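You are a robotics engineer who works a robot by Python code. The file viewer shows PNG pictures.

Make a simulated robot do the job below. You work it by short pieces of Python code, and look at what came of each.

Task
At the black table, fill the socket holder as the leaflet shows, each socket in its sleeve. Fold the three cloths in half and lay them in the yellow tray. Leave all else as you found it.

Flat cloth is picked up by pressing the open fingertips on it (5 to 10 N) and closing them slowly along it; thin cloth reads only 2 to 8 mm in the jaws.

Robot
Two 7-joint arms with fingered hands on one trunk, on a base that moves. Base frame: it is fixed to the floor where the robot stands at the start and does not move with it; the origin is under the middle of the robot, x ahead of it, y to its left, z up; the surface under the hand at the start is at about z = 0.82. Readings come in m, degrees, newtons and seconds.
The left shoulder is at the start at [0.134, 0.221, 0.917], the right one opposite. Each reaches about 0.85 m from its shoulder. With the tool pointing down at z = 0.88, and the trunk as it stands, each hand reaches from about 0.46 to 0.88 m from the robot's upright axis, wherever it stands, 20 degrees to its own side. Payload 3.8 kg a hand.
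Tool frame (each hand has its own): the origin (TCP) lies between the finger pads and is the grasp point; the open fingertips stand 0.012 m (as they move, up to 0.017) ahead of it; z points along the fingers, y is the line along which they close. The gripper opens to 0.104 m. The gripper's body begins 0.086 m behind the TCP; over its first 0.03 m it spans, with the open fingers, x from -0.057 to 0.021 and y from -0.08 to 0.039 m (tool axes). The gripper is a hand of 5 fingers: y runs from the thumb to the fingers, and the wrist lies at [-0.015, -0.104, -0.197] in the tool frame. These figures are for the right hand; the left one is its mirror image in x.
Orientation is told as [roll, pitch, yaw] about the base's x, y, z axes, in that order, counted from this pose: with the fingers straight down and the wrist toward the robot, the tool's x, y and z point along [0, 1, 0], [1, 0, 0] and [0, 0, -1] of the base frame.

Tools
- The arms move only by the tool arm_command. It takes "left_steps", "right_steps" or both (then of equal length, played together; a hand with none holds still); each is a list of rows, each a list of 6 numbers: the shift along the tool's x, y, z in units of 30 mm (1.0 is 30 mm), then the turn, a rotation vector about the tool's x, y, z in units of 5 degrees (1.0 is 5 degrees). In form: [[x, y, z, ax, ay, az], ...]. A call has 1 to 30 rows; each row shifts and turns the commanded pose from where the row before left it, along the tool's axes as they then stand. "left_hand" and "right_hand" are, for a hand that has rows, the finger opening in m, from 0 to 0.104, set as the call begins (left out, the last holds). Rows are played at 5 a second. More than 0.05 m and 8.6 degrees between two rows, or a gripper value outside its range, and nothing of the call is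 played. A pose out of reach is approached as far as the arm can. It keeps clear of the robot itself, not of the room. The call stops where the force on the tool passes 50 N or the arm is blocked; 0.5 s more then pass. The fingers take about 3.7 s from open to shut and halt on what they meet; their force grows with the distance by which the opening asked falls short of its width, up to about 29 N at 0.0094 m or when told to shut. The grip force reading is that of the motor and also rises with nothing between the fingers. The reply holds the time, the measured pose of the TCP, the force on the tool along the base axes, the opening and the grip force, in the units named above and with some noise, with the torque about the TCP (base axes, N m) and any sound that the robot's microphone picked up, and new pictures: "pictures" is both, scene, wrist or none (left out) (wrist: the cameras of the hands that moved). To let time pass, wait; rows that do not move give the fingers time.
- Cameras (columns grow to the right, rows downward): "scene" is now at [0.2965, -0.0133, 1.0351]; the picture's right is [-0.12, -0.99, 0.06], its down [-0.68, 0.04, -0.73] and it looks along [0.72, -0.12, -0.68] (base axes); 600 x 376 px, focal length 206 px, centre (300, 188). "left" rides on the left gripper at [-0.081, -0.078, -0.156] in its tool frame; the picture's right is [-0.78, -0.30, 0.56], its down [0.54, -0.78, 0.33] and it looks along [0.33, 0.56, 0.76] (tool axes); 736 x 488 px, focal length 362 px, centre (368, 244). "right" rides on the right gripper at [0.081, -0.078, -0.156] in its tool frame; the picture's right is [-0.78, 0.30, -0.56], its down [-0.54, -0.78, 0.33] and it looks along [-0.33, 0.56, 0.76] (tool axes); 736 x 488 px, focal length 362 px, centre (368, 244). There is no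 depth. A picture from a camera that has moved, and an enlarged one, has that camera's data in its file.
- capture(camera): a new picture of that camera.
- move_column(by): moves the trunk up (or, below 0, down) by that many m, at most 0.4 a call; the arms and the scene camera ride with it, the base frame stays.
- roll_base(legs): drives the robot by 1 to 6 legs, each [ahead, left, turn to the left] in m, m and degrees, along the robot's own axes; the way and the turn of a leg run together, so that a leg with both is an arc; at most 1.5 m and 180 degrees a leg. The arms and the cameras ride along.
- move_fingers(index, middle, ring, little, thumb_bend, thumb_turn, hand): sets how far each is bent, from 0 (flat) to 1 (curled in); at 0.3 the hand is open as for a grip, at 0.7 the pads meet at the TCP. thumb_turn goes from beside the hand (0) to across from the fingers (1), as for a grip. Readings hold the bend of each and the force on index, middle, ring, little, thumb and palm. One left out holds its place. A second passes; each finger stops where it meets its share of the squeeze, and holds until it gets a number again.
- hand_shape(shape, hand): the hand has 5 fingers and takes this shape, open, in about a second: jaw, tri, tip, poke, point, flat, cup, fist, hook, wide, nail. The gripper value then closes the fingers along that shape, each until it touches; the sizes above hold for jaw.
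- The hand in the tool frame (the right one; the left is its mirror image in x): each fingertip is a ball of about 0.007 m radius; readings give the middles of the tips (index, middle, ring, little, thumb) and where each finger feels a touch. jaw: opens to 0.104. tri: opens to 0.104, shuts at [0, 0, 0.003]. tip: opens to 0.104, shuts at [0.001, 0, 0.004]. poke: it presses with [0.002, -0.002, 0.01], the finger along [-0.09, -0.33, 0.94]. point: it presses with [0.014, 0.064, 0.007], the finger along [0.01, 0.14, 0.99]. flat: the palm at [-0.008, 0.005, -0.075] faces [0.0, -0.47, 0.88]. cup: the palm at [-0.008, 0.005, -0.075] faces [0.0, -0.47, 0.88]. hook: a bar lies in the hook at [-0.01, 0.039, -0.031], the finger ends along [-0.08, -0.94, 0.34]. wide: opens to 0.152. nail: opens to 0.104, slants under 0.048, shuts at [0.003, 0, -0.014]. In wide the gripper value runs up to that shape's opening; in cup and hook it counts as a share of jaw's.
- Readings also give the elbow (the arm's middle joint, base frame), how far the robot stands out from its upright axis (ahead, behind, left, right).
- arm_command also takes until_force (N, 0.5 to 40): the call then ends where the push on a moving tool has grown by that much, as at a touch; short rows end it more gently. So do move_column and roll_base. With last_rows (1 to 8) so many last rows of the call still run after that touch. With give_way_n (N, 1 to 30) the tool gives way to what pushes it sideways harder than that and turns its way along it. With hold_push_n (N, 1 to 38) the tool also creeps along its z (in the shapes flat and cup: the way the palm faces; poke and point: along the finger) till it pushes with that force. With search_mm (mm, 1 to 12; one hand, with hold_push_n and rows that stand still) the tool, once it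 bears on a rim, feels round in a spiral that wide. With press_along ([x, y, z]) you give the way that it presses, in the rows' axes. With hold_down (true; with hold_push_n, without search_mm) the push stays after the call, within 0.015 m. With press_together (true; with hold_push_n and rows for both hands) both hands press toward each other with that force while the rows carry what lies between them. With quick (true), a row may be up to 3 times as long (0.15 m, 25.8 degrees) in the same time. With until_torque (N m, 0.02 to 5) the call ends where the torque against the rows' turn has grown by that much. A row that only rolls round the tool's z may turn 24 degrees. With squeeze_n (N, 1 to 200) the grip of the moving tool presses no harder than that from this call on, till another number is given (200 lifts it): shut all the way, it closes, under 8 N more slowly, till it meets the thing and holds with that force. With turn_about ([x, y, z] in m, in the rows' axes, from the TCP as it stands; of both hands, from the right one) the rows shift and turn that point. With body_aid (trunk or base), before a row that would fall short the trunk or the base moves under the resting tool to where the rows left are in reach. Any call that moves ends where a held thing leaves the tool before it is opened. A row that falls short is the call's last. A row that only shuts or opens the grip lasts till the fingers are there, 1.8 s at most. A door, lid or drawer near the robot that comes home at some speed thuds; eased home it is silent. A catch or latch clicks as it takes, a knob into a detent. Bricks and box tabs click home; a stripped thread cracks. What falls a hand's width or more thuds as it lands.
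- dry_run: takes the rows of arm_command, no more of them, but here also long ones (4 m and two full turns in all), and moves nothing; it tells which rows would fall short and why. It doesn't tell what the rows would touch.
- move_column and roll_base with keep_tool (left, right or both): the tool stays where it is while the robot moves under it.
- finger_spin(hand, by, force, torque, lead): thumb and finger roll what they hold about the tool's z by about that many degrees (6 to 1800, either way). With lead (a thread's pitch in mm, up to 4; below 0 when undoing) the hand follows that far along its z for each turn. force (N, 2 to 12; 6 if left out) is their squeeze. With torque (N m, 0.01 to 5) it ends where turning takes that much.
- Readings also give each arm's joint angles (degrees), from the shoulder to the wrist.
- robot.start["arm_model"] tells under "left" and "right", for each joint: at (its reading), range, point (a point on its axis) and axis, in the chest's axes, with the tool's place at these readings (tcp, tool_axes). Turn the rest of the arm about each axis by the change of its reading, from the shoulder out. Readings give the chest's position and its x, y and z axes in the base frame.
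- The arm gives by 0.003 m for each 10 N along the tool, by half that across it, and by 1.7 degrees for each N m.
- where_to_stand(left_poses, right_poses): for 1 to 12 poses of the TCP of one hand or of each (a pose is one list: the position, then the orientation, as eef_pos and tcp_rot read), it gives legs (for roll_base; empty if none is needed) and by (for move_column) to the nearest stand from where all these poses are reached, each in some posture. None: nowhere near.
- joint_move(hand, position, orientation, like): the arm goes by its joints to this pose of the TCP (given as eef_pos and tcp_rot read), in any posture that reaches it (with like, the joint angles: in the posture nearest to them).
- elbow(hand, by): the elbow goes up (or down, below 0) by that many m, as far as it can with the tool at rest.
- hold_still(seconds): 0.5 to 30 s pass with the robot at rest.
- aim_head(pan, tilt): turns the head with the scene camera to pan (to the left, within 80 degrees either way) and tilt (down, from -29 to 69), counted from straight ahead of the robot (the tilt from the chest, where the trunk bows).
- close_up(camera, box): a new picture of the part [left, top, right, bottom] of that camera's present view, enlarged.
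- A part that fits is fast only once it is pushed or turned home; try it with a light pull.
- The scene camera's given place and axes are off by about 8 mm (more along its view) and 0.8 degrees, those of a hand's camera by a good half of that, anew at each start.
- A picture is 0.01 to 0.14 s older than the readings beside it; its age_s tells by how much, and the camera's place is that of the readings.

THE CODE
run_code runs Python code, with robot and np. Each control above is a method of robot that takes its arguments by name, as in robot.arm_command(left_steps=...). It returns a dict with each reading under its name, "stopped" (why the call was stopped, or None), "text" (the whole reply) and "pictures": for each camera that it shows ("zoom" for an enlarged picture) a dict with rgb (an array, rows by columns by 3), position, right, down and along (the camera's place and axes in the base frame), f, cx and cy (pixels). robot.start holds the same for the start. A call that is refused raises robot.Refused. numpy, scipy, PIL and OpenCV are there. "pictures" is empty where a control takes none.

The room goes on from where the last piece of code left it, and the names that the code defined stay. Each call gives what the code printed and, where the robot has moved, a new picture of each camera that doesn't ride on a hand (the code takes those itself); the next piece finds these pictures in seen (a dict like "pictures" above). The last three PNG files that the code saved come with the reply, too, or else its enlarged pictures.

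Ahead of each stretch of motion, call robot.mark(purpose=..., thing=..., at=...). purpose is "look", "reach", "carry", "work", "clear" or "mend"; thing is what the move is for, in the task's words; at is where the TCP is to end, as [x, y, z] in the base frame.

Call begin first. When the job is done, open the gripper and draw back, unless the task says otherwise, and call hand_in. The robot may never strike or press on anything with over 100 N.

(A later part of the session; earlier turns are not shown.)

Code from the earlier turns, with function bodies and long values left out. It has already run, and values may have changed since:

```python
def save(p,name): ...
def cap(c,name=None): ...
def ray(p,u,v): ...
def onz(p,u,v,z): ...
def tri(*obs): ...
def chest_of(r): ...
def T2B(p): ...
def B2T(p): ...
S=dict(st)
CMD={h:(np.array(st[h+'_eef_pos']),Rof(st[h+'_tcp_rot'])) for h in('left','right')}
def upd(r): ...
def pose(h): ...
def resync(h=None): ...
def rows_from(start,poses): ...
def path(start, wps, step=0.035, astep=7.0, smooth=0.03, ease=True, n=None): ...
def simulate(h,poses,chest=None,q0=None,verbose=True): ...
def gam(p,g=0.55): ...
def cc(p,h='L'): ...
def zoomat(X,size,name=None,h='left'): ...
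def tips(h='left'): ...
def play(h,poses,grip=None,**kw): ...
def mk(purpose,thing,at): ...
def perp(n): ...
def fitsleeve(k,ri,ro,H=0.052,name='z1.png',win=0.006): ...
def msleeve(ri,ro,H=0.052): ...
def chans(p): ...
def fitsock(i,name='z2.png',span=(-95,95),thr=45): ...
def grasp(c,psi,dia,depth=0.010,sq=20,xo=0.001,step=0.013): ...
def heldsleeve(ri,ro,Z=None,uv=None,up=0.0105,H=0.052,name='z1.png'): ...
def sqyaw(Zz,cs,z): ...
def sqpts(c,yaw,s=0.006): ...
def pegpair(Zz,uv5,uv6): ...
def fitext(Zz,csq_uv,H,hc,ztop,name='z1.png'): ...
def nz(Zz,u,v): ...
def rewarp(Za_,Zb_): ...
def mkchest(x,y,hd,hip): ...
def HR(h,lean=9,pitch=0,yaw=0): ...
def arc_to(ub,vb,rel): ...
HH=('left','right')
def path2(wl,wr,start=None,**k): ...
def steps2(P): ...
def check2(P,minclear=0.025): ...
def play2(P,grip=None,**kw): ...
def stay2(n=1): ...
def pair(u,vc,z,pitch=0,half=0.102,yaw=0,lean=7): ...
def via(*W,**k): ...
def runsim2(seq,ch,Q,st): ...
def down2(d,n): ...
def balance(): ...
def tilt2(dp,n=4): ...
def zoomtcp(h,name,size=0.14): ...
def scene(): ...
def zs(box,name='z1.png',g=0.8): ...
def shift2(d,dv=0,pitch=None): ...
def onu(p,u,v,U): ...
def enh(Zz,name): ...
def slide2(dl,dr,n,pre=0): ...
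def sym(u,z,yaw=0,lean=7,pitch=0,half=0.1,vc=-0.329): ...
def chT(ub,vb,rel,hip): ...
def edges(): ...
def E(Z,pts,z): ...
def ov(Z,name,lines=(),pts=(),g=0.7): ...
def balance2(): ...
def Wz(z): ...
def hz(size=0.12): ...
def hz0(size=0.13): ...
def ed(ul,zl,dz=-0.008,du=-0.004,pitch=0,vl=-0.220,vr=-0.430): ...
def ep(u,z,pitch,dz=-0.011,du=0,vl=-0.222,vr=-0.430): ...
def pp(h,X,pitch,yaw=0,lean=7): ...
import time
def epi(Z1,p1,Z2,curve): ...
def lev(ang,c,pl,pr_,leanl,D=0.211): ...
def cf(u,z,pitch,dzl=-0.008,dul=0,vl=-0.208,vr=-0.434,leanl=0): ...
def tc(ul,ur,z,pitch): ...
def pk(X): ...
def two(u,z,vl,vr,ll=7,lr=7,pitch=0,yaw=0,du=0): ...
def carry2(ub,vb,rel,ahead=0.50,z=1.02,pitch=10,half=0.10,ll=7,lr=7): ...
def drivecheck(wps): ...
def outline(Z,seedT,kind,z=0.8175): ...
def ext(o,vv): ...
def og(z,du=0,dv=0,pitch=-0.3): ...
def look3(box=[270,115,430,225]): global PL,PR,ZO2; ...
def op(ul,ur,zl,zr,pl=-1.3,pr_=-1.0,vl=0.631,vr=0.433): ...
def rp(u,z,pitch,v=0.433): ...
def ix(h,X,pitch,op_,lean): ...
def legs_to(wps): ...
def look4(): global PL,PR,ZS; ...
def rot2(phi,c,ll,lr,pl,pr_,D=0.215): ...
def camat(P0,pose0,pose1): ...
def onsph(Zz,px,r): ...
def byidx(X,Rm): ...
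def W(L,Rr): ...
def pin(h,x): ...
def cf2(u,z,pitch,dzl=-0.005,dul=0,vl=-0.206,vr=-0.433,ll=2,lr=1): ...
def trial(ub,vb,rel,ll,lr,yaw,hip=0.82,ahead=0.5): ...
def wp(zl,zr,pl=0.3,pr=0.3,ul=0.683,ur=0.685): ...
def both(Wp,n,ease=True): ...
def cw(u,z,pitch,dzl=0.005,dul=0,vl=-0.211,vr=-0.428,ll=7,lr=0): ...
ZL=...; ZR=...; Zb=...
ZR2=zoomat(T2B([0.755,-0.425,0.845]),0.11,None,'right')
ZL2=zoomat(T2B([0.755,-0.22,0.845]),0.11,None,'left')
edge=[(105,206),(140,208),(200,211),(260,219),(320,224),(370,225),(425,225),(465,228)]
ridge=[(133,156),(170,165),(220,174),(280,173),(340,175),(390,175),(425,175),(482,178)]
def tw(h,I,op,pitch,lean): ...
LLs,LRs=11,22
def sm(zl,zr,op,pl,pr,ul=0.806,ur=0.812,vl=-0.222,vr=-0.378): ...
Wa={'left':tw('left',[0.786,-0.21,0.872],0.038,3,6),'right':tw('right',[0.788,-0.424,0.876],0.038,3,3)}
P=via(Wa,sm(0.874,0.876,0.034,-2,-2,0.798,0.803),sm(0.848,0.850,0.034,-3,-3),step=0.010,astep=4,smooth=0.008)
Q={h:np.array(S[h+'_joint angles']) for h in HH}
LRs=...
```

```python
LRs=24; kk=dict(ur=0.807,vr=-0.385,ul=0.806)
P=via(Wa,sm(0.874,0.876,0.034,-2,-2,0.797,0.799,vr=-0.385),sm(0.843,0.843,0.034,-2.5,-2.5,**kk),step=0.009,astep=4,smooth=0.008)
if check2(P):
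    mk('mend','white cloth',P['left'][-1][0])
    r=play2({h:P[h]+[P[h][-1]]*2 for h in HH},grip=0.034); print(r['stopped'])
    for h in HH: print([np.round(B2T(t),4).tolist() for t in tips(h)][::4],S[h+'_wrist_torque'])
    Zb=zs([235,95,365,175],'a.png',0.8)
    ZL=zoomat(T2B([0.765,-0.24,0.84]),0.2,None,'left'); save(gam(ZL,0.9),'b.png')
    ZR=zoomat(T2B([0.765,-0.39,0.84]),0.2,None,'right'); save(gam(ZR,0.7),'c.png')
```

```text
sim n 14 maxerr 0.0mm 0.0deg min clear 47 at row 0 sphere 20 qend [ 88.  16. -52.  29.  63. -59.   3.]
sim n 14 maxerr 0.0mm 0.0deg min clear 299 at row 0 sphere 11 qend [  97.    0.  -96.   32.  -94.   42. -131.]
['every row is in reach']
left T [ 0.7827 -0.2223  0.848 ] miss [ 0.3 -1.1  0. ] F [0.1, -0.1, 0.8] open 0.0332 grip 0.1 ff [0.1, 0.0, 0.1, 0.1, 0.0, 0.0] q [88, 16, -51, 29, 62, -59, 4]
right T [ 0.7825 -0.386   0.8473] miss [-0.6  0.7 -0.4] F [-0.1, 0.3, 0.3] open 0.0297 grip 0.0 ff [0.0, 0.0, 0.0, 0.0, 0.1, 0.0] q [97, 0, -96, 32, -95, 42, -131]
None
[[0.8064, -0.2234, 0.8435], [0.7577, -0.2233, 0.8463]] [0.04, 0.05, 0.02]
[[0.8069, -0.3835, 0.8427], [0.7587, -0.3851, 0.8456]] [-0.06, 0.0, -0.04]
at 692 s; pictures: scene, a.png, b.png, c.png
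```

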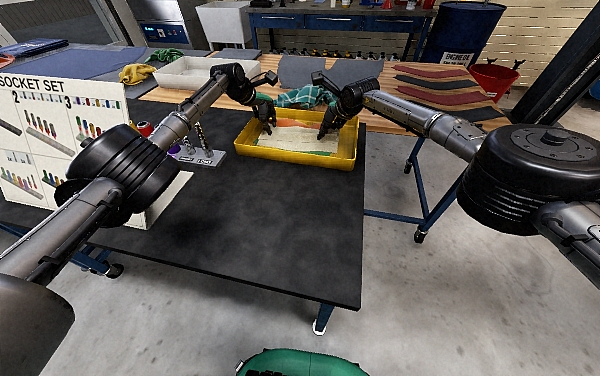

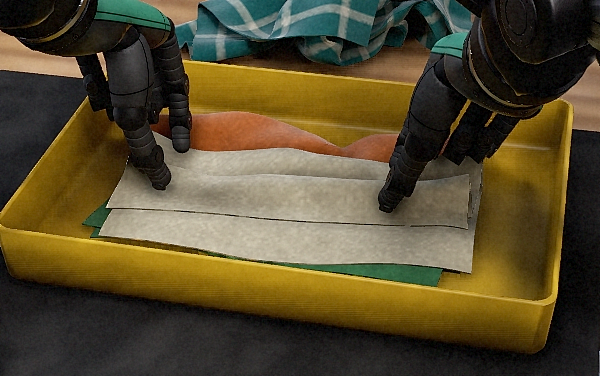

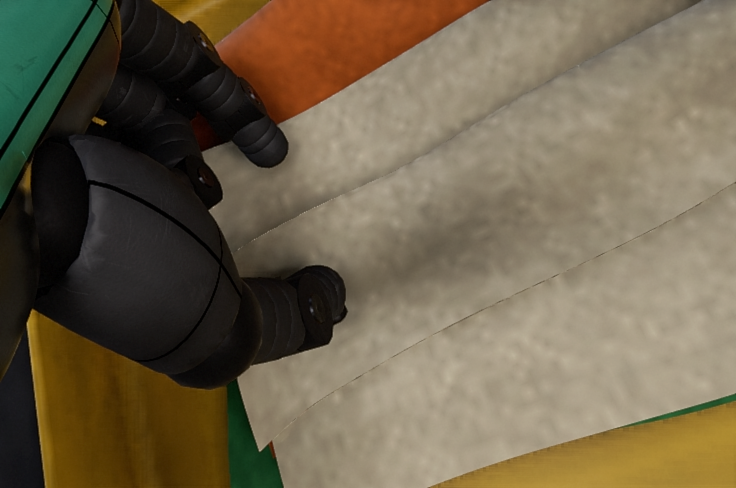

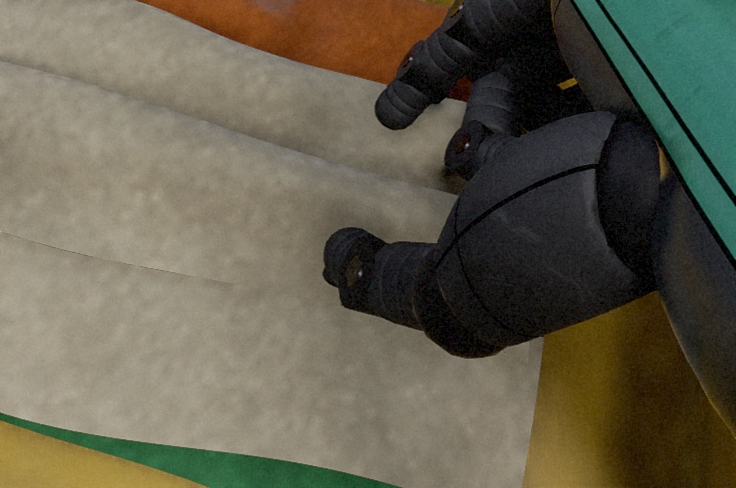

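```python
T0={h:(np.array(S[h+'_wrist_force']),np.array(S[h+'_wrist_torque'])) for h in HH}
BASE={h:CMD[h] for h in HH}
def rel_play(Pabs,**kw):
    # rows from my own record of the commanded pose, which stays when the tool is held off by contact
    a={h+'_steps':rows_from(BASE[h],Pabs[h]) for h in HH}
    r=upd(robot.arm_command(**a,**kw))
    for h in HH: BASE[h]=Pabs[h][-1]
    resync(); print(r['stopped'])
    for h in HH: print(h,'miss',np.round(B2T(pose(h)[0]-BASE[h][0])*1000,1),'open',S[h+'_opening'],'grip',S[h+'_grip_force'],'ff',S[h+'_finger forces'])
    balance2(); return r
def seg(Wp,n,hold=2): return {h:path(BASE[h],[Wp[h]],n=n,ease=False)+[Wp[h]]*hold for h in HH}
r=rel_play(seg(sm(0.8355,0.8355,0.034,-1.5,-1.5,**kk),3))
```

```text
None
left miss [0.1 0.3 0.6] open 0.0332 grip 0.1 ff [0.0, 0.0, 0.0, 0.0, 0.0, 0.0]
right miss [-0.  -0.4  0.7] open 0.0367 grip 1.6 ff [0.1, 0.0, 0.0, 0.0, 0.0, 0.0]
left F [0.0873 0.1113 1.2   ] offset toward index -51.9 mm [[0.806, -0.222, 0.8366], [0.7572, -0.222, 0.8386]]
right F [0.2738 0.2346 0.6   ] offset toward index -37.2 mm [[0.8056, -0.3865, 0.8375], [0.7577, -0.3847, 0.8381]]
at 694 s; pictures: scene
```

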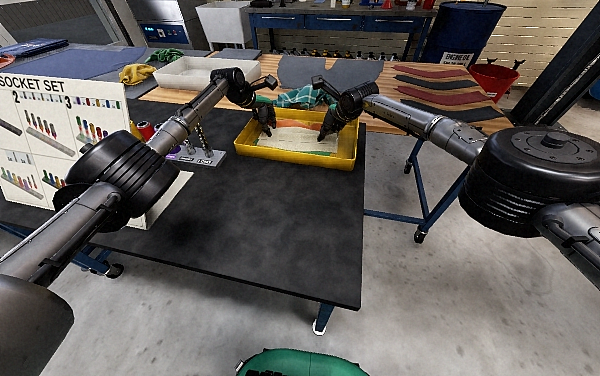

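```python
r=rel_play(seg(sm(0.8325,0.8322,0.034,-5,-4.5,**kk),2))
Zb=zs([235,95,365,175],'a.png',0.8)
```

```text
None
left miss [-2.4 -0.2  1.9] open 0.0243 grip 1.1 ff [0.1, 0.0, 0.0, 0.1, 0.1, 0.0]
right miss [-0.6 -0.4  1.3] open 0.0205 grip 0.9 ff [0.0, 0.0, 0.0, 0.0, 0.0, 0.0]
left F [0.4964 0.0601 2.9   ] offset toward index 35.5 mm [[0.7969, -0.2226, 0.8366], [0.7644, -0.2236, 0.8405]]
right F [ 0.1233 -0.1865  2.3   ] offset toward index 4.8 mm [[0.7986, -0.3848, 0.8347], [0.766, -0.3852, 0.8388]]
at 696 s; pictures: scene, a.png
```

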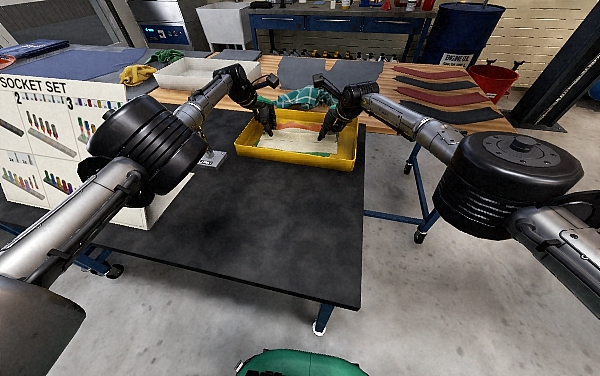

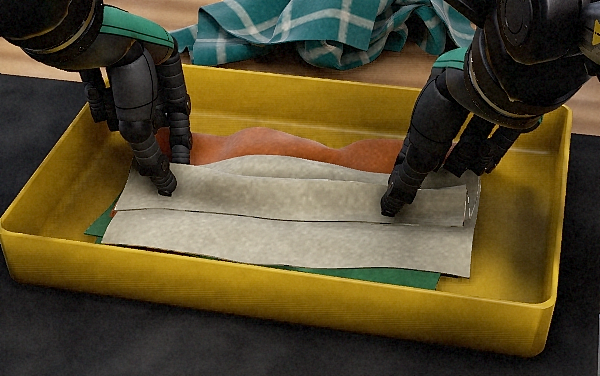

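```python
ZL=zoomat(T2B([0.765,-0.24,0.84]),0.22,None,'left'); save(gam(ZL,0.9),'b.png')
ZR=zoomat(T2B([0.765,-0.39,0.84]),0.22,None,'right'); save(gam(ZR,0.7),'c.png')
print(B2T(Zb['position']),S['trunk travel left (down, up)'],[S[h+'_fingertips'][::4] for h in HH],[S[h+'_bend'] for h in HH],[np.round(S[h+'_joint angles']) for h in HH])
for n,p,z in [('LL',(101,243),0.827),('LR',(469,277),0.825),('UL',(114,210),0.834),('UR',(462,227),0.831),('gUR',(437,290),0.829),('gUL',(84,232),0.826)]: print(n,np.round(B2T(onz(Zb,*p,z)),4))
```

```text
[ 0.206  -0.4555  1.2271] [-0.176, 0.28] [[[-0.0007, 0.0171, 0.0026], [-0.0019, -0.0156, 0.0016]], [[0.0009, 0.0161, 0.0036], [0.001, -0.0167, 0.0022]]] [[0.62, 0.97, 0.99, 1.0, 0.62, 1.0], [0.63, 0.95, 0.96, 0.98, 0.62, 1.0]] [array([ 95.,   6., -52.,   6.,  67., -56.,  -8.]), array([  95.,   -5.,  -93.,   22.,  -91.,   44., -139.])]
LL [ 0.7038 -0.194   0.827 ]
LR [ 0.7178 -0.4484  0.825 ]
UL [ 0.7336 -0.194   0.834 ]
UR [ 0.7641 -0.4382  0.831 ]
gUR [ 0.6953 -0.4295  0.829 ]
gUL [ 0.7149 -0.1768  0.826 ]
at 696 s; pictures: b.png, c.png
```

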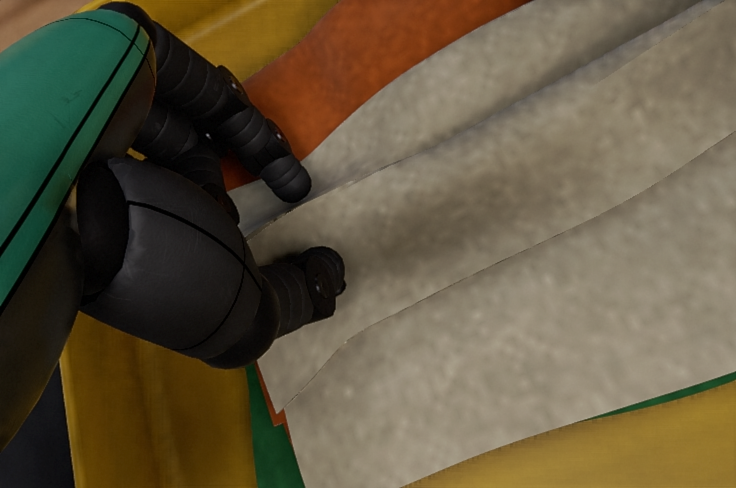

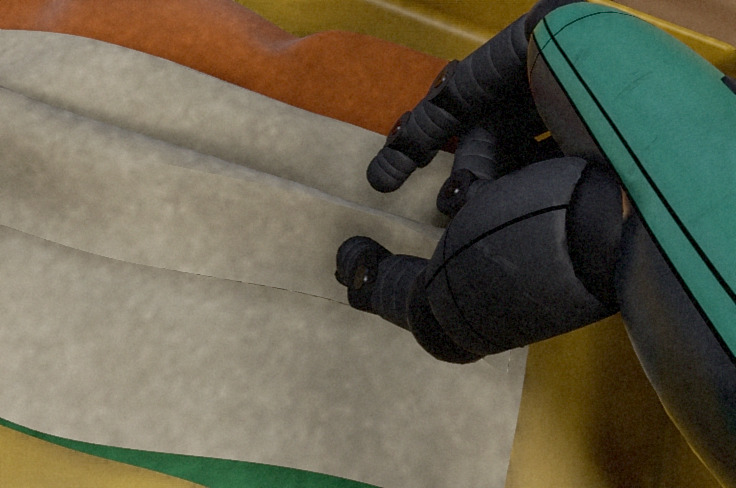

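```python
N=9; Pabs={h:[] for h in HH}
for i in range(1,N+1):
    t=i/N; op=0.019+0.046*t
    Pabs['left'].append(tw('left',[0.7975+0.004*t,-0.222,0.8332],op,-2.3+3.8*t,LLs))
    Pabs['right'].append(tw('right',[0.799+0.004*t,-0.385,0.8318],op,-4.2+4.8*t,LRs))
Pabs={h:Pabs[h]+[Pabs[h][-1]] for h in HH}
d=robot.dry_run(**{h+'_steps':rows_from(BASE[h],Pabs[h]) for h in HH}); print([l for l in d['text'].split('\n') if 'fingertips at' not in l])
mk('mend','white cloth',Pabs['left'][-1][0])
r=rel_play(Pabs,left_hand=0.075,right_hand=0.075)
Zb=zs([235,100,365,180],'a.png',0.8)
ZL=zoomat(T2B([0.76,-0.24,0.84]),0.22,None,'left'); save(gam(ZL,0.9),'b.png')
ZR=zoomat(T2B([0.76,-0.39,0.84]),0.22,None,'right'); save(gam(ZR,0.7),'c.png')
```

```text
['every row is in reach']
None
left miss [-0.3  0.5  1.1] open 0.04 grip 1.3 ff [0.0, 0.0, 0.0, 0.0, 0.0, 0.1]
right miss [ 0.5 -0.8  2.3] open 0.0759 grip 0.0 ff [0.0, 0.1, 0.1, 0.0, 0.0, 0.0]
left F [ 0.4452 -0.349   2.    ] offset toward index -18.0 mm [[0.7872, -0.2214, 0.8347], [0.7346, -0.2222, 0.8339]]
right F [ 1.0168 -0.0784  2.8   ] offset toward index 38.6 mm [[0.8083, -0.3854, 0.8341], [0.7179, -0.3858, 0.8338]]
at 698 s; pictures: scene, a.png, b.png, c.png
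```

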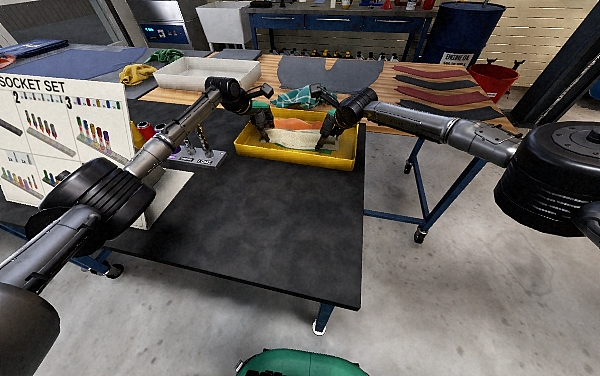

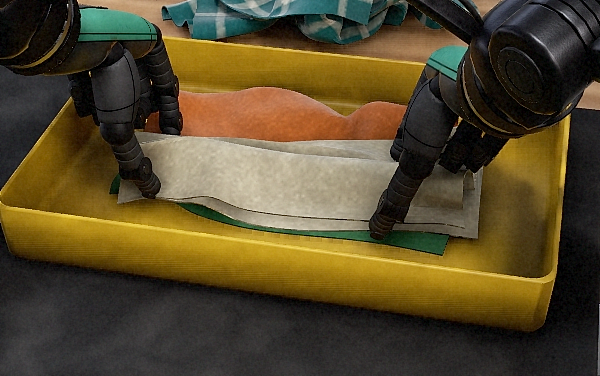

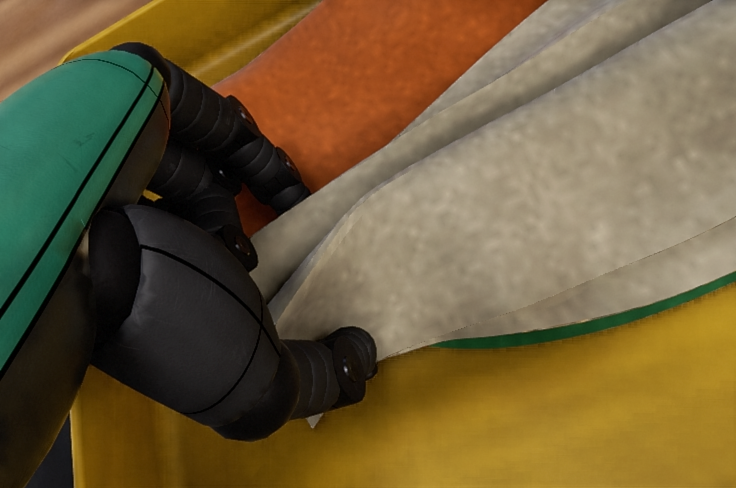

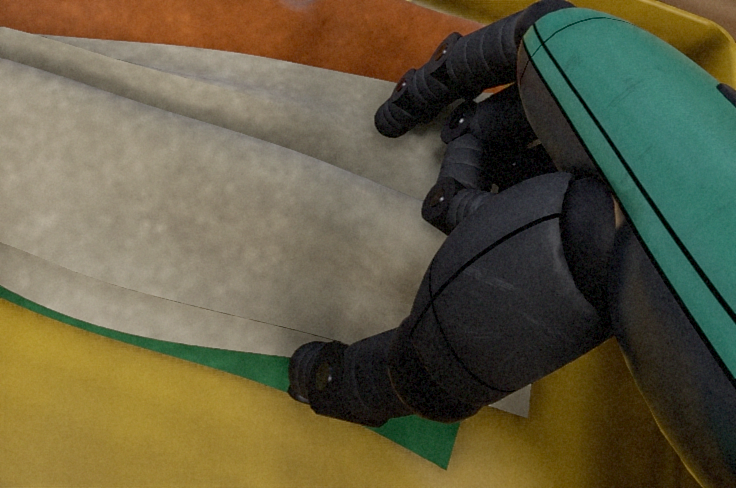

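```python
print('ZL',[np.round(B2T(onz(ZL,*p,0.827))[:2],3).tolist() for p in [(313,428),(385,359),(430,346),(560,342),(730,280)]])
print('ZL upper edge',[np.round(B2T(onz(ZL,*p,0.834))[:2],3).tolist() for p in [(440,335),(560,292),(730,217)]])
print('ZR',[np.round(B2T(onz(ZR,*p,0.827))[:2],3).tolist() for p in [(446,469),(528,417),(285,355),(100,332),(3,290)]])
print('ZR upper edge',[np.round(B2T(onz(ZR,*p,0.832))[:2],3).tolist() for p in [(330,337),(170,300),(5,245)]])
Zb2=zs([245,108,345,163],'a.png',0.8)
PL=cc(cap('left'),'L'); save(gam(PL,0.9),'b.png')
print(S['left_touch'],S['left_bend'],S['left_fingertips'])
```

```text
ZL [[0.722, -0.202], [0.732, -0.229], [0.73, -0.243], [0.716, -0.275], [0.714, -0.318]]
ZL upper edge [[0.729, -0.247], [0.726, -0.281], [0.726, -0.325]]
ZR [[0.712, -0.429], [0.732, -0.45], [0.725, -0.377], [0.715, -0.327], [0.716, -0.298]]
ZR upper edge [[0.733, -0.388], [0.728, -0.342], [0.726, -0.293]]
[[0.0033, 0.0112, 0.0101], None, None, None, None] [0.56, 0.95, 0.97, 0.98, 0.54, 1.0] [[0.0, 0.0255, 0.0031], [0.0092, -0.0027, -0.0508], [0.025, -0.0062, -0.0591], [0.0371, -0.0065, -0.0645], [-0.0011, -0.0271, 0.003]]
at 698 s; pictures: a.png, b.png
```

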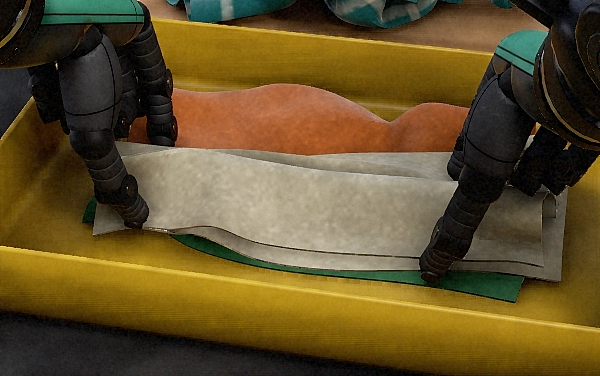

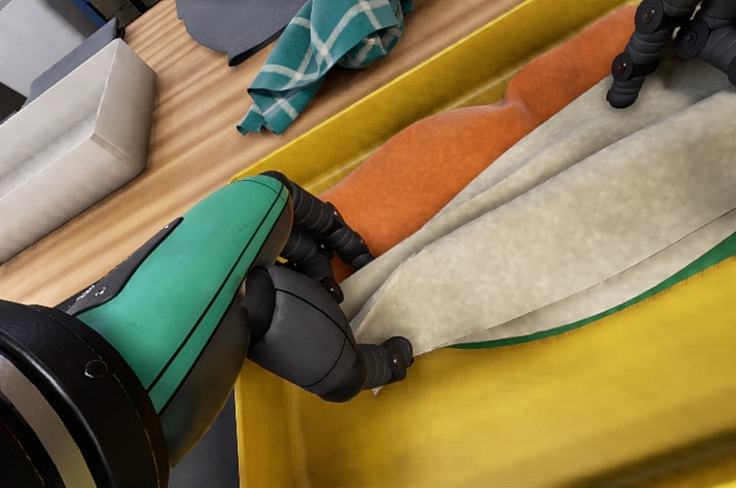

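```python
def th(h,X,op,pitch,lean):
    Rm=HR(h,lean,pitch,0); return (T2B(X)-Rm@np.array([0,-op/2-0.007,0.003]),Rm)
Pl=[]
for i in range(1,7):
    t=i/6; Pl.append(th('left',[0.7346-0.024*t,-0.222,0.8330-0.002*t],0.039+0.031*t,min(1.5+4*i,9),LLs))
Pl+= [th('left',[0.7106,-0.222,z],0.07,9,LLs) for z in (0.837,0.848,0.865,0.885,0.905,0.92,0.925)]
Rr0=BASE['right']; up=tw('right',[0.805,-0.405,0.915],0.07,3,14)
Pr=[Rr0]*6+[(Rr0[0]+[0,0,0.005],Rr0[1]),(Rr0[0]+[0,0,0.018],Rr0[1]),(Rr0[0]+[0,0,0.035],Rr0[1])]
Pr+=path(Pr[-1],[up],n=4)
Pabs={'left':Pl,'right':Pr}
d=robot.dry_run(**{h+'_steps':rows_from(BASE[h],Pabs[h]) for h in HH}); print([l for l in d['text'].split('\n') if 'fingertips at' not in l]); simulate('left',Pl)
mk('mend','white cloth',Pl[-1][0])
r=rel_play(Pabs,left_hand=0.07)
Zb=zs([235,100,365,180],'a.png',0.8)
ZL=zoomat(T2B([0.77,-0.25,0.84]),0.26,None,'left'); save(gam(ZL,0.9),'b.png')
ZR=zoomat(T2B([0.77,-0.39,0.84]),0.26,None,'right'); save(gam(ZR,0.7),'c.png')
```

```text
['every row is in reach']
sim n 13 maxerr 0.0mm 0.0deg min clear 39 at row 6 sphere 19 qend [ 80.  34. -48.  68.  56. -62.  20.]
None
left miss [ 0.5  0.9 -0.1] open 0.0734 grip 0.0 ff [0.1, 0.0, 0.0, 0.0, 0.0, 0.0]
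right miss [ 1.1 -1.   0.2] open 0.0745 grip 0.1 ff [0.1, 0.1, 0.0, 0.0, 0.0, 0.1]
left F [ 0.1745  0.2226 -0.3   ] offset toward index -251.3 mm [[0.7939, -0.2207, 0.9374], [0.7107, -0.221, 0.924]]
right F [ 0.1113 -0.0873 -0.2   ] offset toward index -134.8 mm [[0.8084, -0.4055, 0.9151], [0.718, -0.406, 0.9114]]
at 701 s; pictures: scene, a.png, b.png, c.png
```

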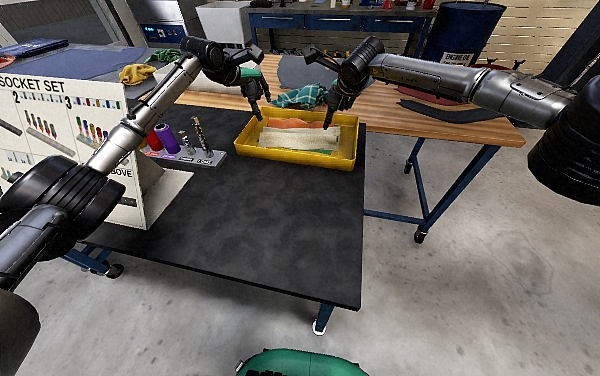

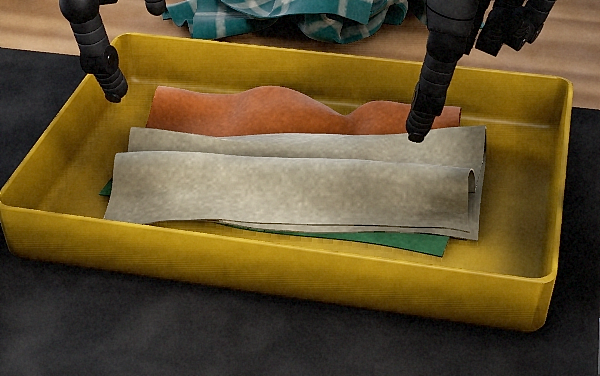

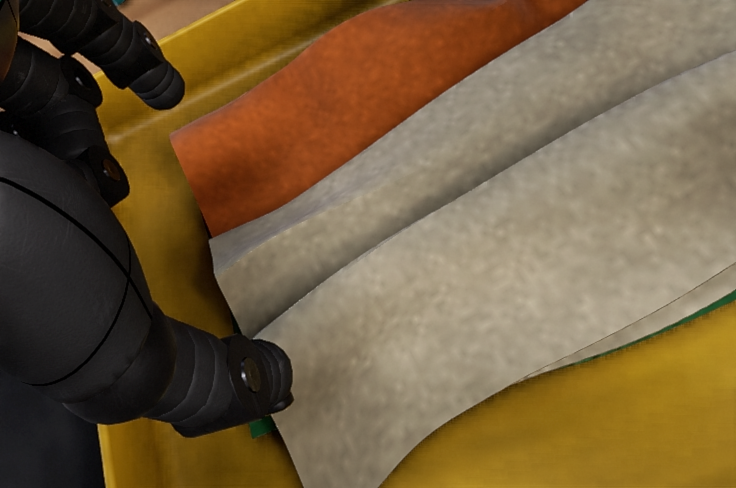

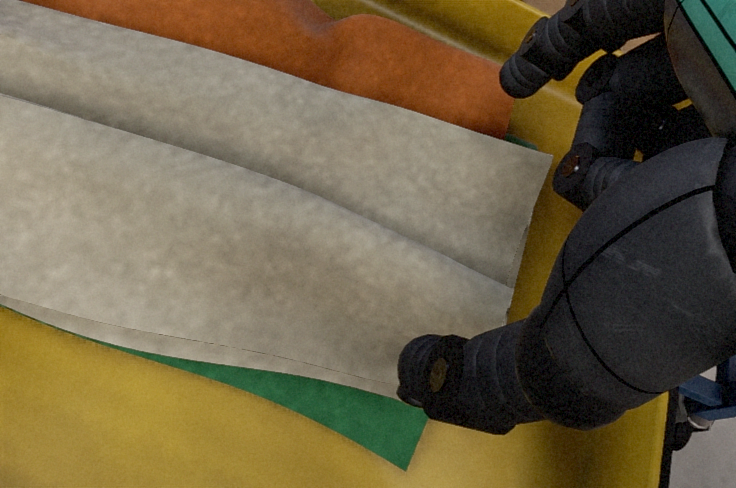

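```python
ridge=[(115,153),(160,152),(220,153),(280,158),(340,161),(400,164),(472,168)]
loop=[(130,128),(200,137),(290,133),(400,133),(486,126)]
for p in [(255,337),(300,300),(380,242),(470,190),(600,115)]: print('ridgeL',epi(ZL,p,Zb,ridge))
for p in [(215,273),(211,239),(300,195),(400,122)]: print('loopL',epi(ZL,p,Zb,loop))
for p in [(5,95),(290,182),(420,243),(512,290)]: print('ridgeR',epi(ZR,p,Zb,ridge))
print([np.round(B2T(onz(Zb,*p,0.826))[:2],3).tolist() for p in [(103,221),(478,239),(470,231),(443,256),(99,194)]])
print('orange',np.round(B2T(tri((Zb,157,86),(ZL,170,134))[0]),3))
PL=cc(cap('left'),'L'); save(gam(PL,0.9),'b.png')
```

```text
ridgeL (0.0001, array([ 0.7523, -0.2019,  0.8488]), array([129., 153.]))
ridgeL (0.0002, array([ 0.7581, -0.2207,  0.8479]), array([157., 152.]))
ridgeL (0.0001, array([ 0.7664, -0.2538,  0.8459]), array([206., 153.]))
ridgeL (0.0002, array([ 0.77  , -0.2882,  0.8454]), array([253., 156.]))
ridgeL (0.0003, array([ 0.7755, -0.3366,  0.8443]), array([321., 160.]))
loopL (0.0001, array([ 0.7795, -0.1953,  0.8511]), array([132., 128.]))
loopL (0.0003, array([ 0.8026, -0.1927,  0.8358]), array([142., 130.]))
loopL (0.0003, array([ 0.8053, -0.2328,  0.8328]), array([195., 136.]))
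loopL (0.0002, array([ 0.8145, -0.2802,  0.8343]), array([259., 134.]))
ridgeR (0.0003, array([ 0.7652, -0.2649,  0.848 ]), array([220., 153.]))
ridgeR (0.0004, array([ 0.7781, -0.3556,  0.8437]), array([348., 161.]))
ridgeR (0.0001, array([ 0.7746, -0.4059,  0.8491]), array([420., 165.]))
ridgeR (0.0003, array([ 0.7706, -0.4414,  0.8537]), array([472., 168.]))
[[0.701, -0.197], [0.731, -0.453], [0.738, -0.447], [0.708, -0.432], [0.731, -0.183]]
orange [ 0.856 -0.189  0.842]
at 701 s; pictures: b.png
```

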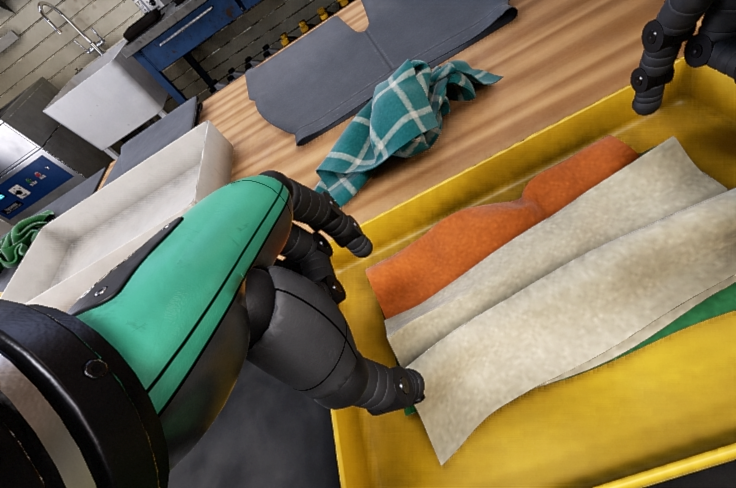

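```python
resync()
Wl=(T2B([0.68,-0.25,1.04]),HR('left',20,6,-18))
Pr=path(CMD['right'],[pp('right',[0.768,-0.428,0.885],4,0,6),pp('right',[0.771,-0.431,0.844],4,0,5)],step=0.009,astep=4,smooth=0.012)
Pl=path(CMD['left'],[Wl],n=len(Pr))
P={'left':Pl,'right':Pr}
if check2(P):
    mk('mend','white cloth',Pr[-1][0])
    r=upd(robot.arm_command(**steps2({h:P[h]+[P[h][-1]] for h in HH}),left_hand=0.03,right_hand=0.036)); resync()
    print(r['stopped'],S['right_opening'],S['right_wrist_force'],[np.round(B2T(t),4).tolist() for t in tips('right')][::4])
    Zb=zs([270,105,360,170],'a.png',0.8)
    ZR=zoomat(T2B([0.77,-0.425,0.845]),0.13,None,'right'); save(gam(ZR,0.7),'c.png')
```

```text
sim n 10 maxerr 0.0mm 0.0deg min clear 40 at row 3 sphere 17 qend [ 85.  36. -38.  72.  78. -79.   6.]
sim n 10 maxerr 0.0mm 0.0deg min clear 314 at row 2 sphere 11 qend [ 104.    6. -108.   50. -111.   50. -115.]
['every row is in reach']
None 0.0343 [0.1, 0.3, 0.6] [[0.795, -0.43, 0.8466], [0.7444, -0.4302, 0.8437]]
at 704 s; pictures: scene, a.png, c.png
```

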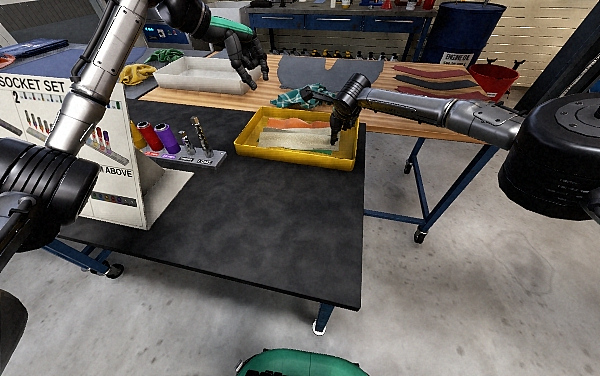

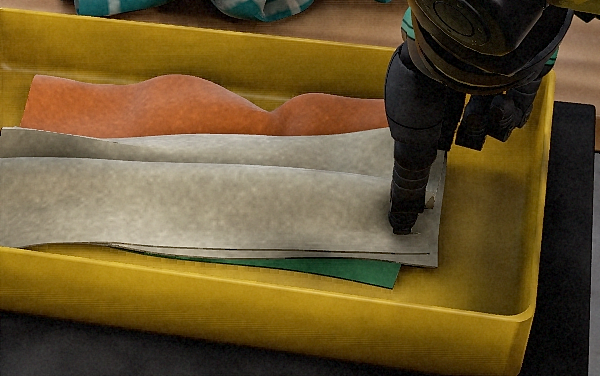

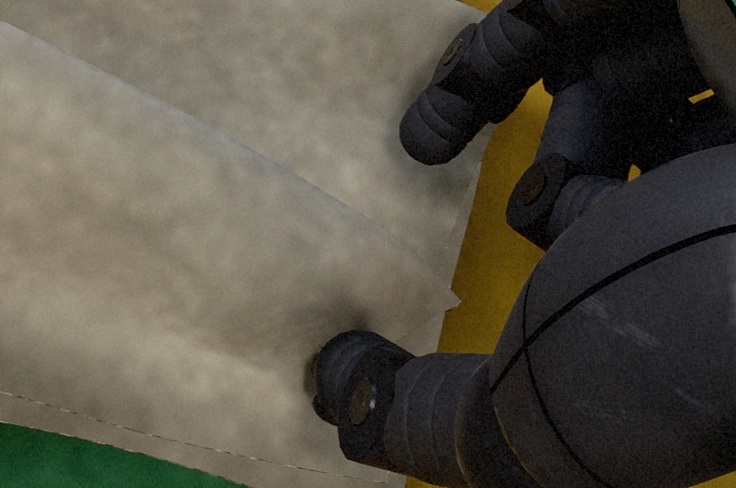

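```python
x,e=tri((ZR,461,303),(Zb,433,202)); print(B2T(x),e)
tgt=pp('right',[0.770,-0.431,0.8405],2,0,5)
r=play('right',path(CMD['right'],[tgt],n=2,ease=False)+[tgt]*9,grip=0.0,squeeze_n=12)
print(r['stopped'],S['right_opening'],S['right_grip_force'],S['right_wrist_force'],[np.round(B2T(t),4).tolist() for t in tips('right')][::4])
Zb=zs([270,105,360,170],'a.png',0.8)
ZR=zoomat(T2B([0.77,-0.425,0.845]),0.13,None,'right'); save(gam(ZR,0.7),'c.png')
```

```text
[ 0.7703 -0.4465  0.8399] [0.0012, 0.0012]
None 0.0 12.1 [-0.1, 0.1, 0.5] [[0.7723, -0.4228, 0.8418], [0.773, -0.4383, 0.8435]]
at 707 s; pictures: scene, a.png, c.png
```

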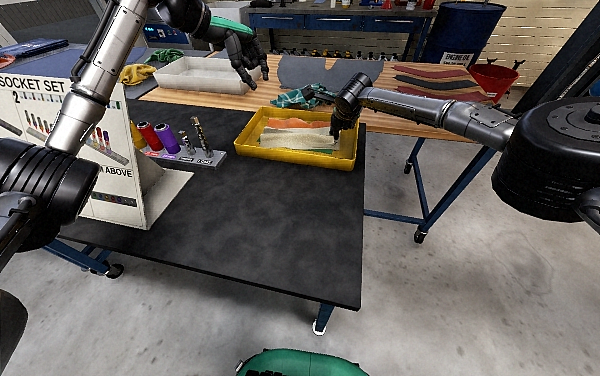

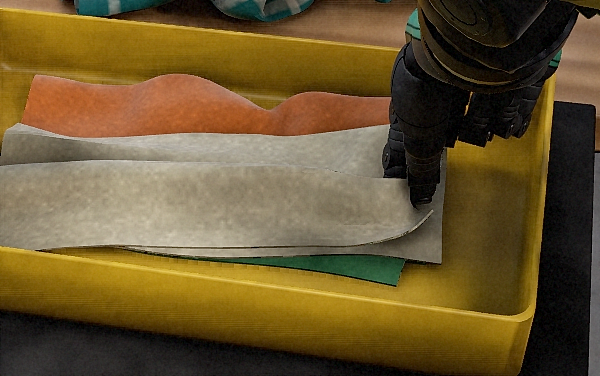

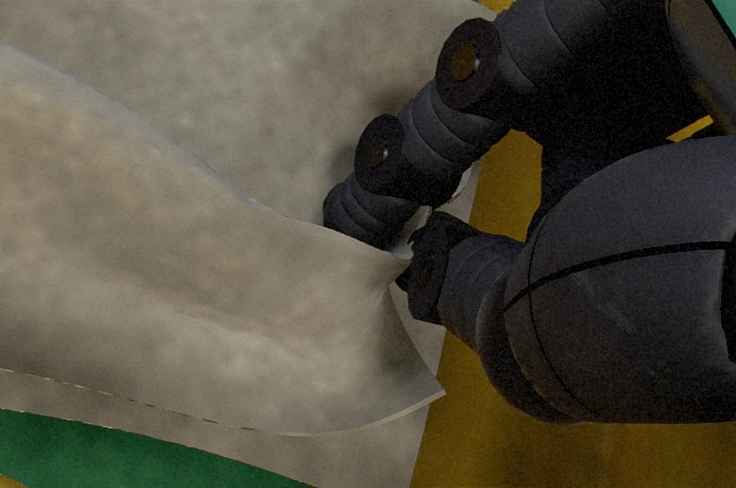

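```python
Pr=path(CMD['right'],[pp('right',[0.768,-0.425,0.895],3,0,4)],n=6)
r=play('right',Pr+[Pr[-1]])
print(r['stopped'],S['right_opening'],S['right_grip_force'],S['right_wrist_force'],[np.round(B2T(t),4).tolist() for t in tips('right')][::4])
Zb=zs([245,90,365,170],'a.png',0.8)
ZR=zoomat(T2B([0.765,-0.415,0.88]),0.16,None,'right'); save(gam(ZR,0.7),'c.png')
```

```text
None 0.0 11.7 [0.0, -0.1, 0.2] [[0.7699, -0.4227, 0.8966], [0.7687, -0.438, 0.9002]]
at 709 s; pictures: scene, a.png, c.png
```

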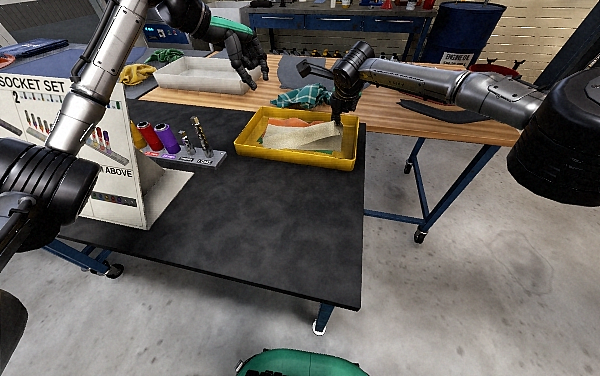

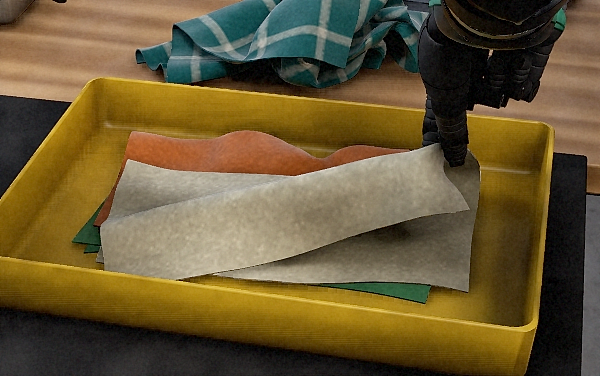

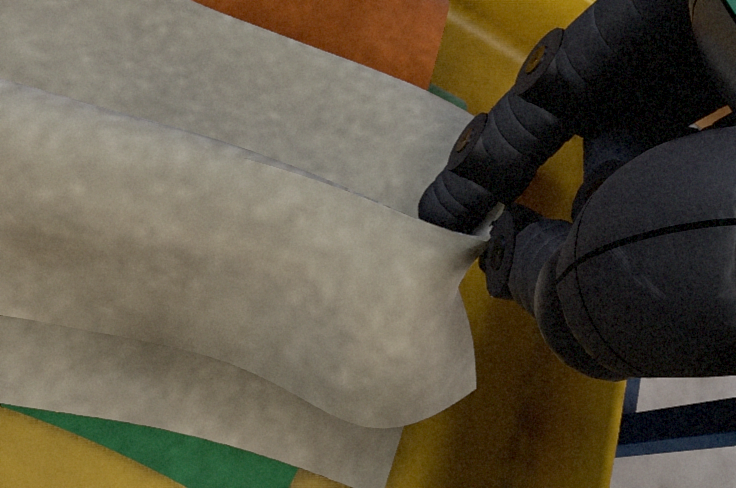

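```python
Pr=path(CMD['right'],[pp('right',[0.77,-0.425,1.0],5,0,4),pp('right',[0.735,-0.435,1.17],8,0,4),pp('right',[0.66,-0.46,1.21],8,0,4),pp('right',[0.56,-0.485,1.20],8,0,4)],step=0.022)
Pl=[CMD['left']]*len(Pr)
print('cams',np.round([np.linalg.norm(a[0]+a[1]@[-0.081,-0.078,-0.156]-b[0]-b[1]@[0.081,-0.078,-0.156]) for a,b in zip(Pl,Pr)],3))
simulate('right',Pr); d=robot.dry_run(right_steps=rows_from(CMD['right'],Pr)); print([l for l in d['text'].split('\n') if 'fingertips at' not in l])
if 'every row' in d['text']:
    mk('mend','white cloth',Pr[-1][0])
    r=play('right',Pr+[Pr[-1]]*2); print(r['stopped'],S['right_grip_force'])
    time.sleep(1.5)
    PL=cc(cap('left'),'L'); save(gam(PL,0.8),'b.png'); PR=cc(cap('right'),'R'); save(gam(PR,0.7),'c.png')
    Zs=zs([225,10,455,215],'a.png',0.8)
```

```text
cams [0.205 0.191 0.179 0.168 0.158 0.151 0.145 0.143 0.143 0.147 0.154 0.163
 0.172 0.181 0.19  0.2   0.21  0.218 0.226 0.234 0.244 0.253 0.257]
sim n 23 maxerr 0.0mm 0.0deg min clear 307 at row 1 sphere 11 qend [ 144.   30.  -90.   94.  -93.   89. -109.]
['every row is in reach']
None 12.3
at 718 s; pictures: scene, b.png, c.png, a.png
```

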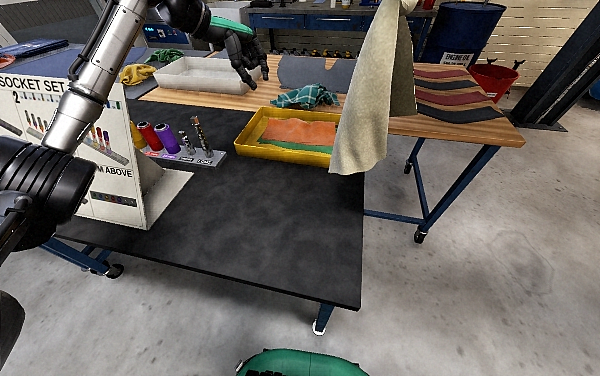

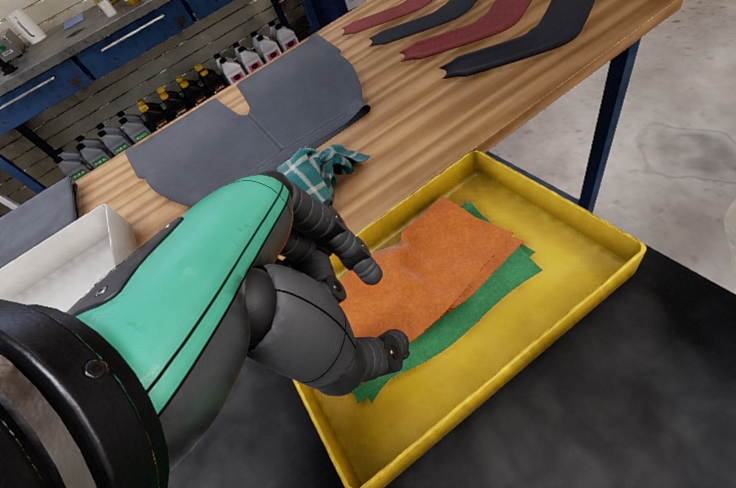

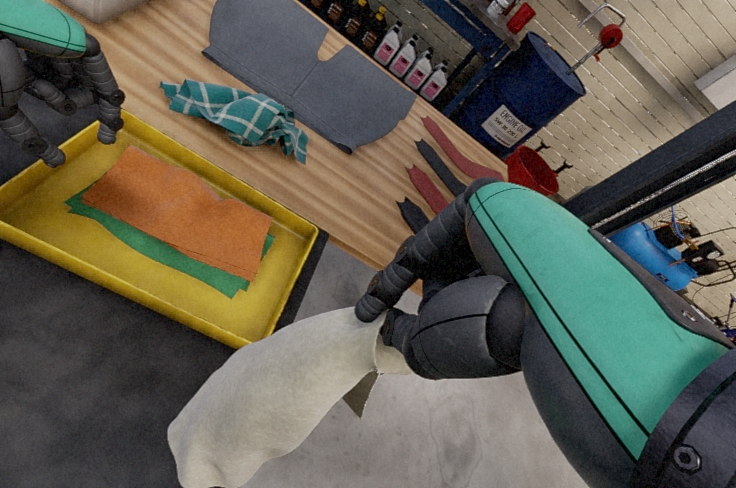

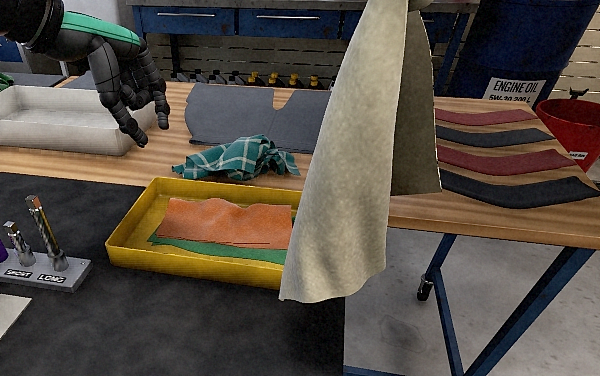

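```python
print(S["right joints allow a turn about the tool's z of"], robot.start['arm_model']['right']['range'])
Zc=zs([315,95,425,185],'a.png',0.8)
ZR=zoomat(T2B([0.53,-0.49,0.95]),0.3,None,'right'); save(gam(ZR,0.7),'c.png')
apex=pin('right',pose('right')); print(B2T(apex))
def onsph2(Zz,px,r):
    o,d=ray(Zz,*px); b=(o-apex)@d; c=(o-apex)@(o-apex)-r*r; s=np.sqrt(max(b*b-c,0)); return [np.round(B2T(o+t*d),3).tolist() for t in (-b-s,-b+s)]
print('C2',onsph2(Zs,(385,268),0.262),'C3',onsph2(Zs,(281,299),0.325),'C4',onsph2(Zs,(441,192),0.205))
for yaw,lean,pitch in [(120,4,8),(120,-20,0),(120,0,-20),(100,0,0),(-130,0,0),(120,-20,-20),(120,20,20),(120,0,25)]:
    Pr=path(CMD['right'],[pp('right',[0.56,-0.485,1.20],(8+pitch)/2,yaw/2,(4+lean)/2),pp('right',[0.56,-0.485,1.20],pitch,yaw,lean)],step=0.022)
    print((yaw,lean,pitch),end=' '); simulate('right',Pr)
```

```text
[90.0, -50.0] [[-66.0, 170.0], [-23.0, 147.0], [-147.0, 147.0], [2.0, 144.0], [-164.0, 164.0], [-115.0, 115.0], [-172.0, 172.0]]
[ 0.5603 -0.4841  1.1997]
C2 [[0.302, -0.481, 1.154], [0.574, -0.552, 0.947]] C3 [[0.237, -0.454, 1.198], [0.573, -0.44, 0.878]] C4 [[0.363, -0.507, 1.148], [0.604, -0.586, 1.027]]
(120, 4, 8) sim n 19 maxerr 274.0mm 31.3deg min clear 395 at row 13 sphere 0 qend [  94.    4.  -17.  109.  -61.  114. -171.]
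(120, -20, 0) sim n 19 maxerr 140.2mm 43.0deg min clear 373 at row 15 sphere 1 qend [  94.   22.  -29.  111.  -89.  102. -171.]
(120, 0, -20) sim n 19 maxerr 304.1mm 18.4deg min clear 362 at row 13 sphere 3 qend [ 106.   10.  -39.  116.  -60.  114. -171.]
(100, 0, 0) sim n 16 maxerr 138.9mm 27.2deg min clear 387 at row 15 sphere 1 qend [  96.   13.  -25.   99.  -86.  114. -171.]
(-130, 0, 0) sim n 20 maxerr 130.3mm 2.6deg min clear 377 at row 16 sphere 10 qend [ 161.   -6. -146.   71.  -19.  114.  -11.]
(120, -20, -20) sim n 20 maxerr 330.5mm 42.4deg min clear 369 at row 15 sphere 2 qend [ 107.    8.  -34.  131.  -67.  114. -171.]
(120, 20, 20) sim n 20 maxerr 239.5mm 19.8deg min clear 402 at row 14 sphere 1 qend [  88.    2.  -12.   96.  -55.  114. -171.]
(120, 0, 25) sim n 19 maxerr 129.0mm 36.4deg min clear 399 at row 13 sphere 0 qend [  82.    8.   -9.  104.  -89.  108. -171.]
at 720 s; pictures: a.png, c.png
```

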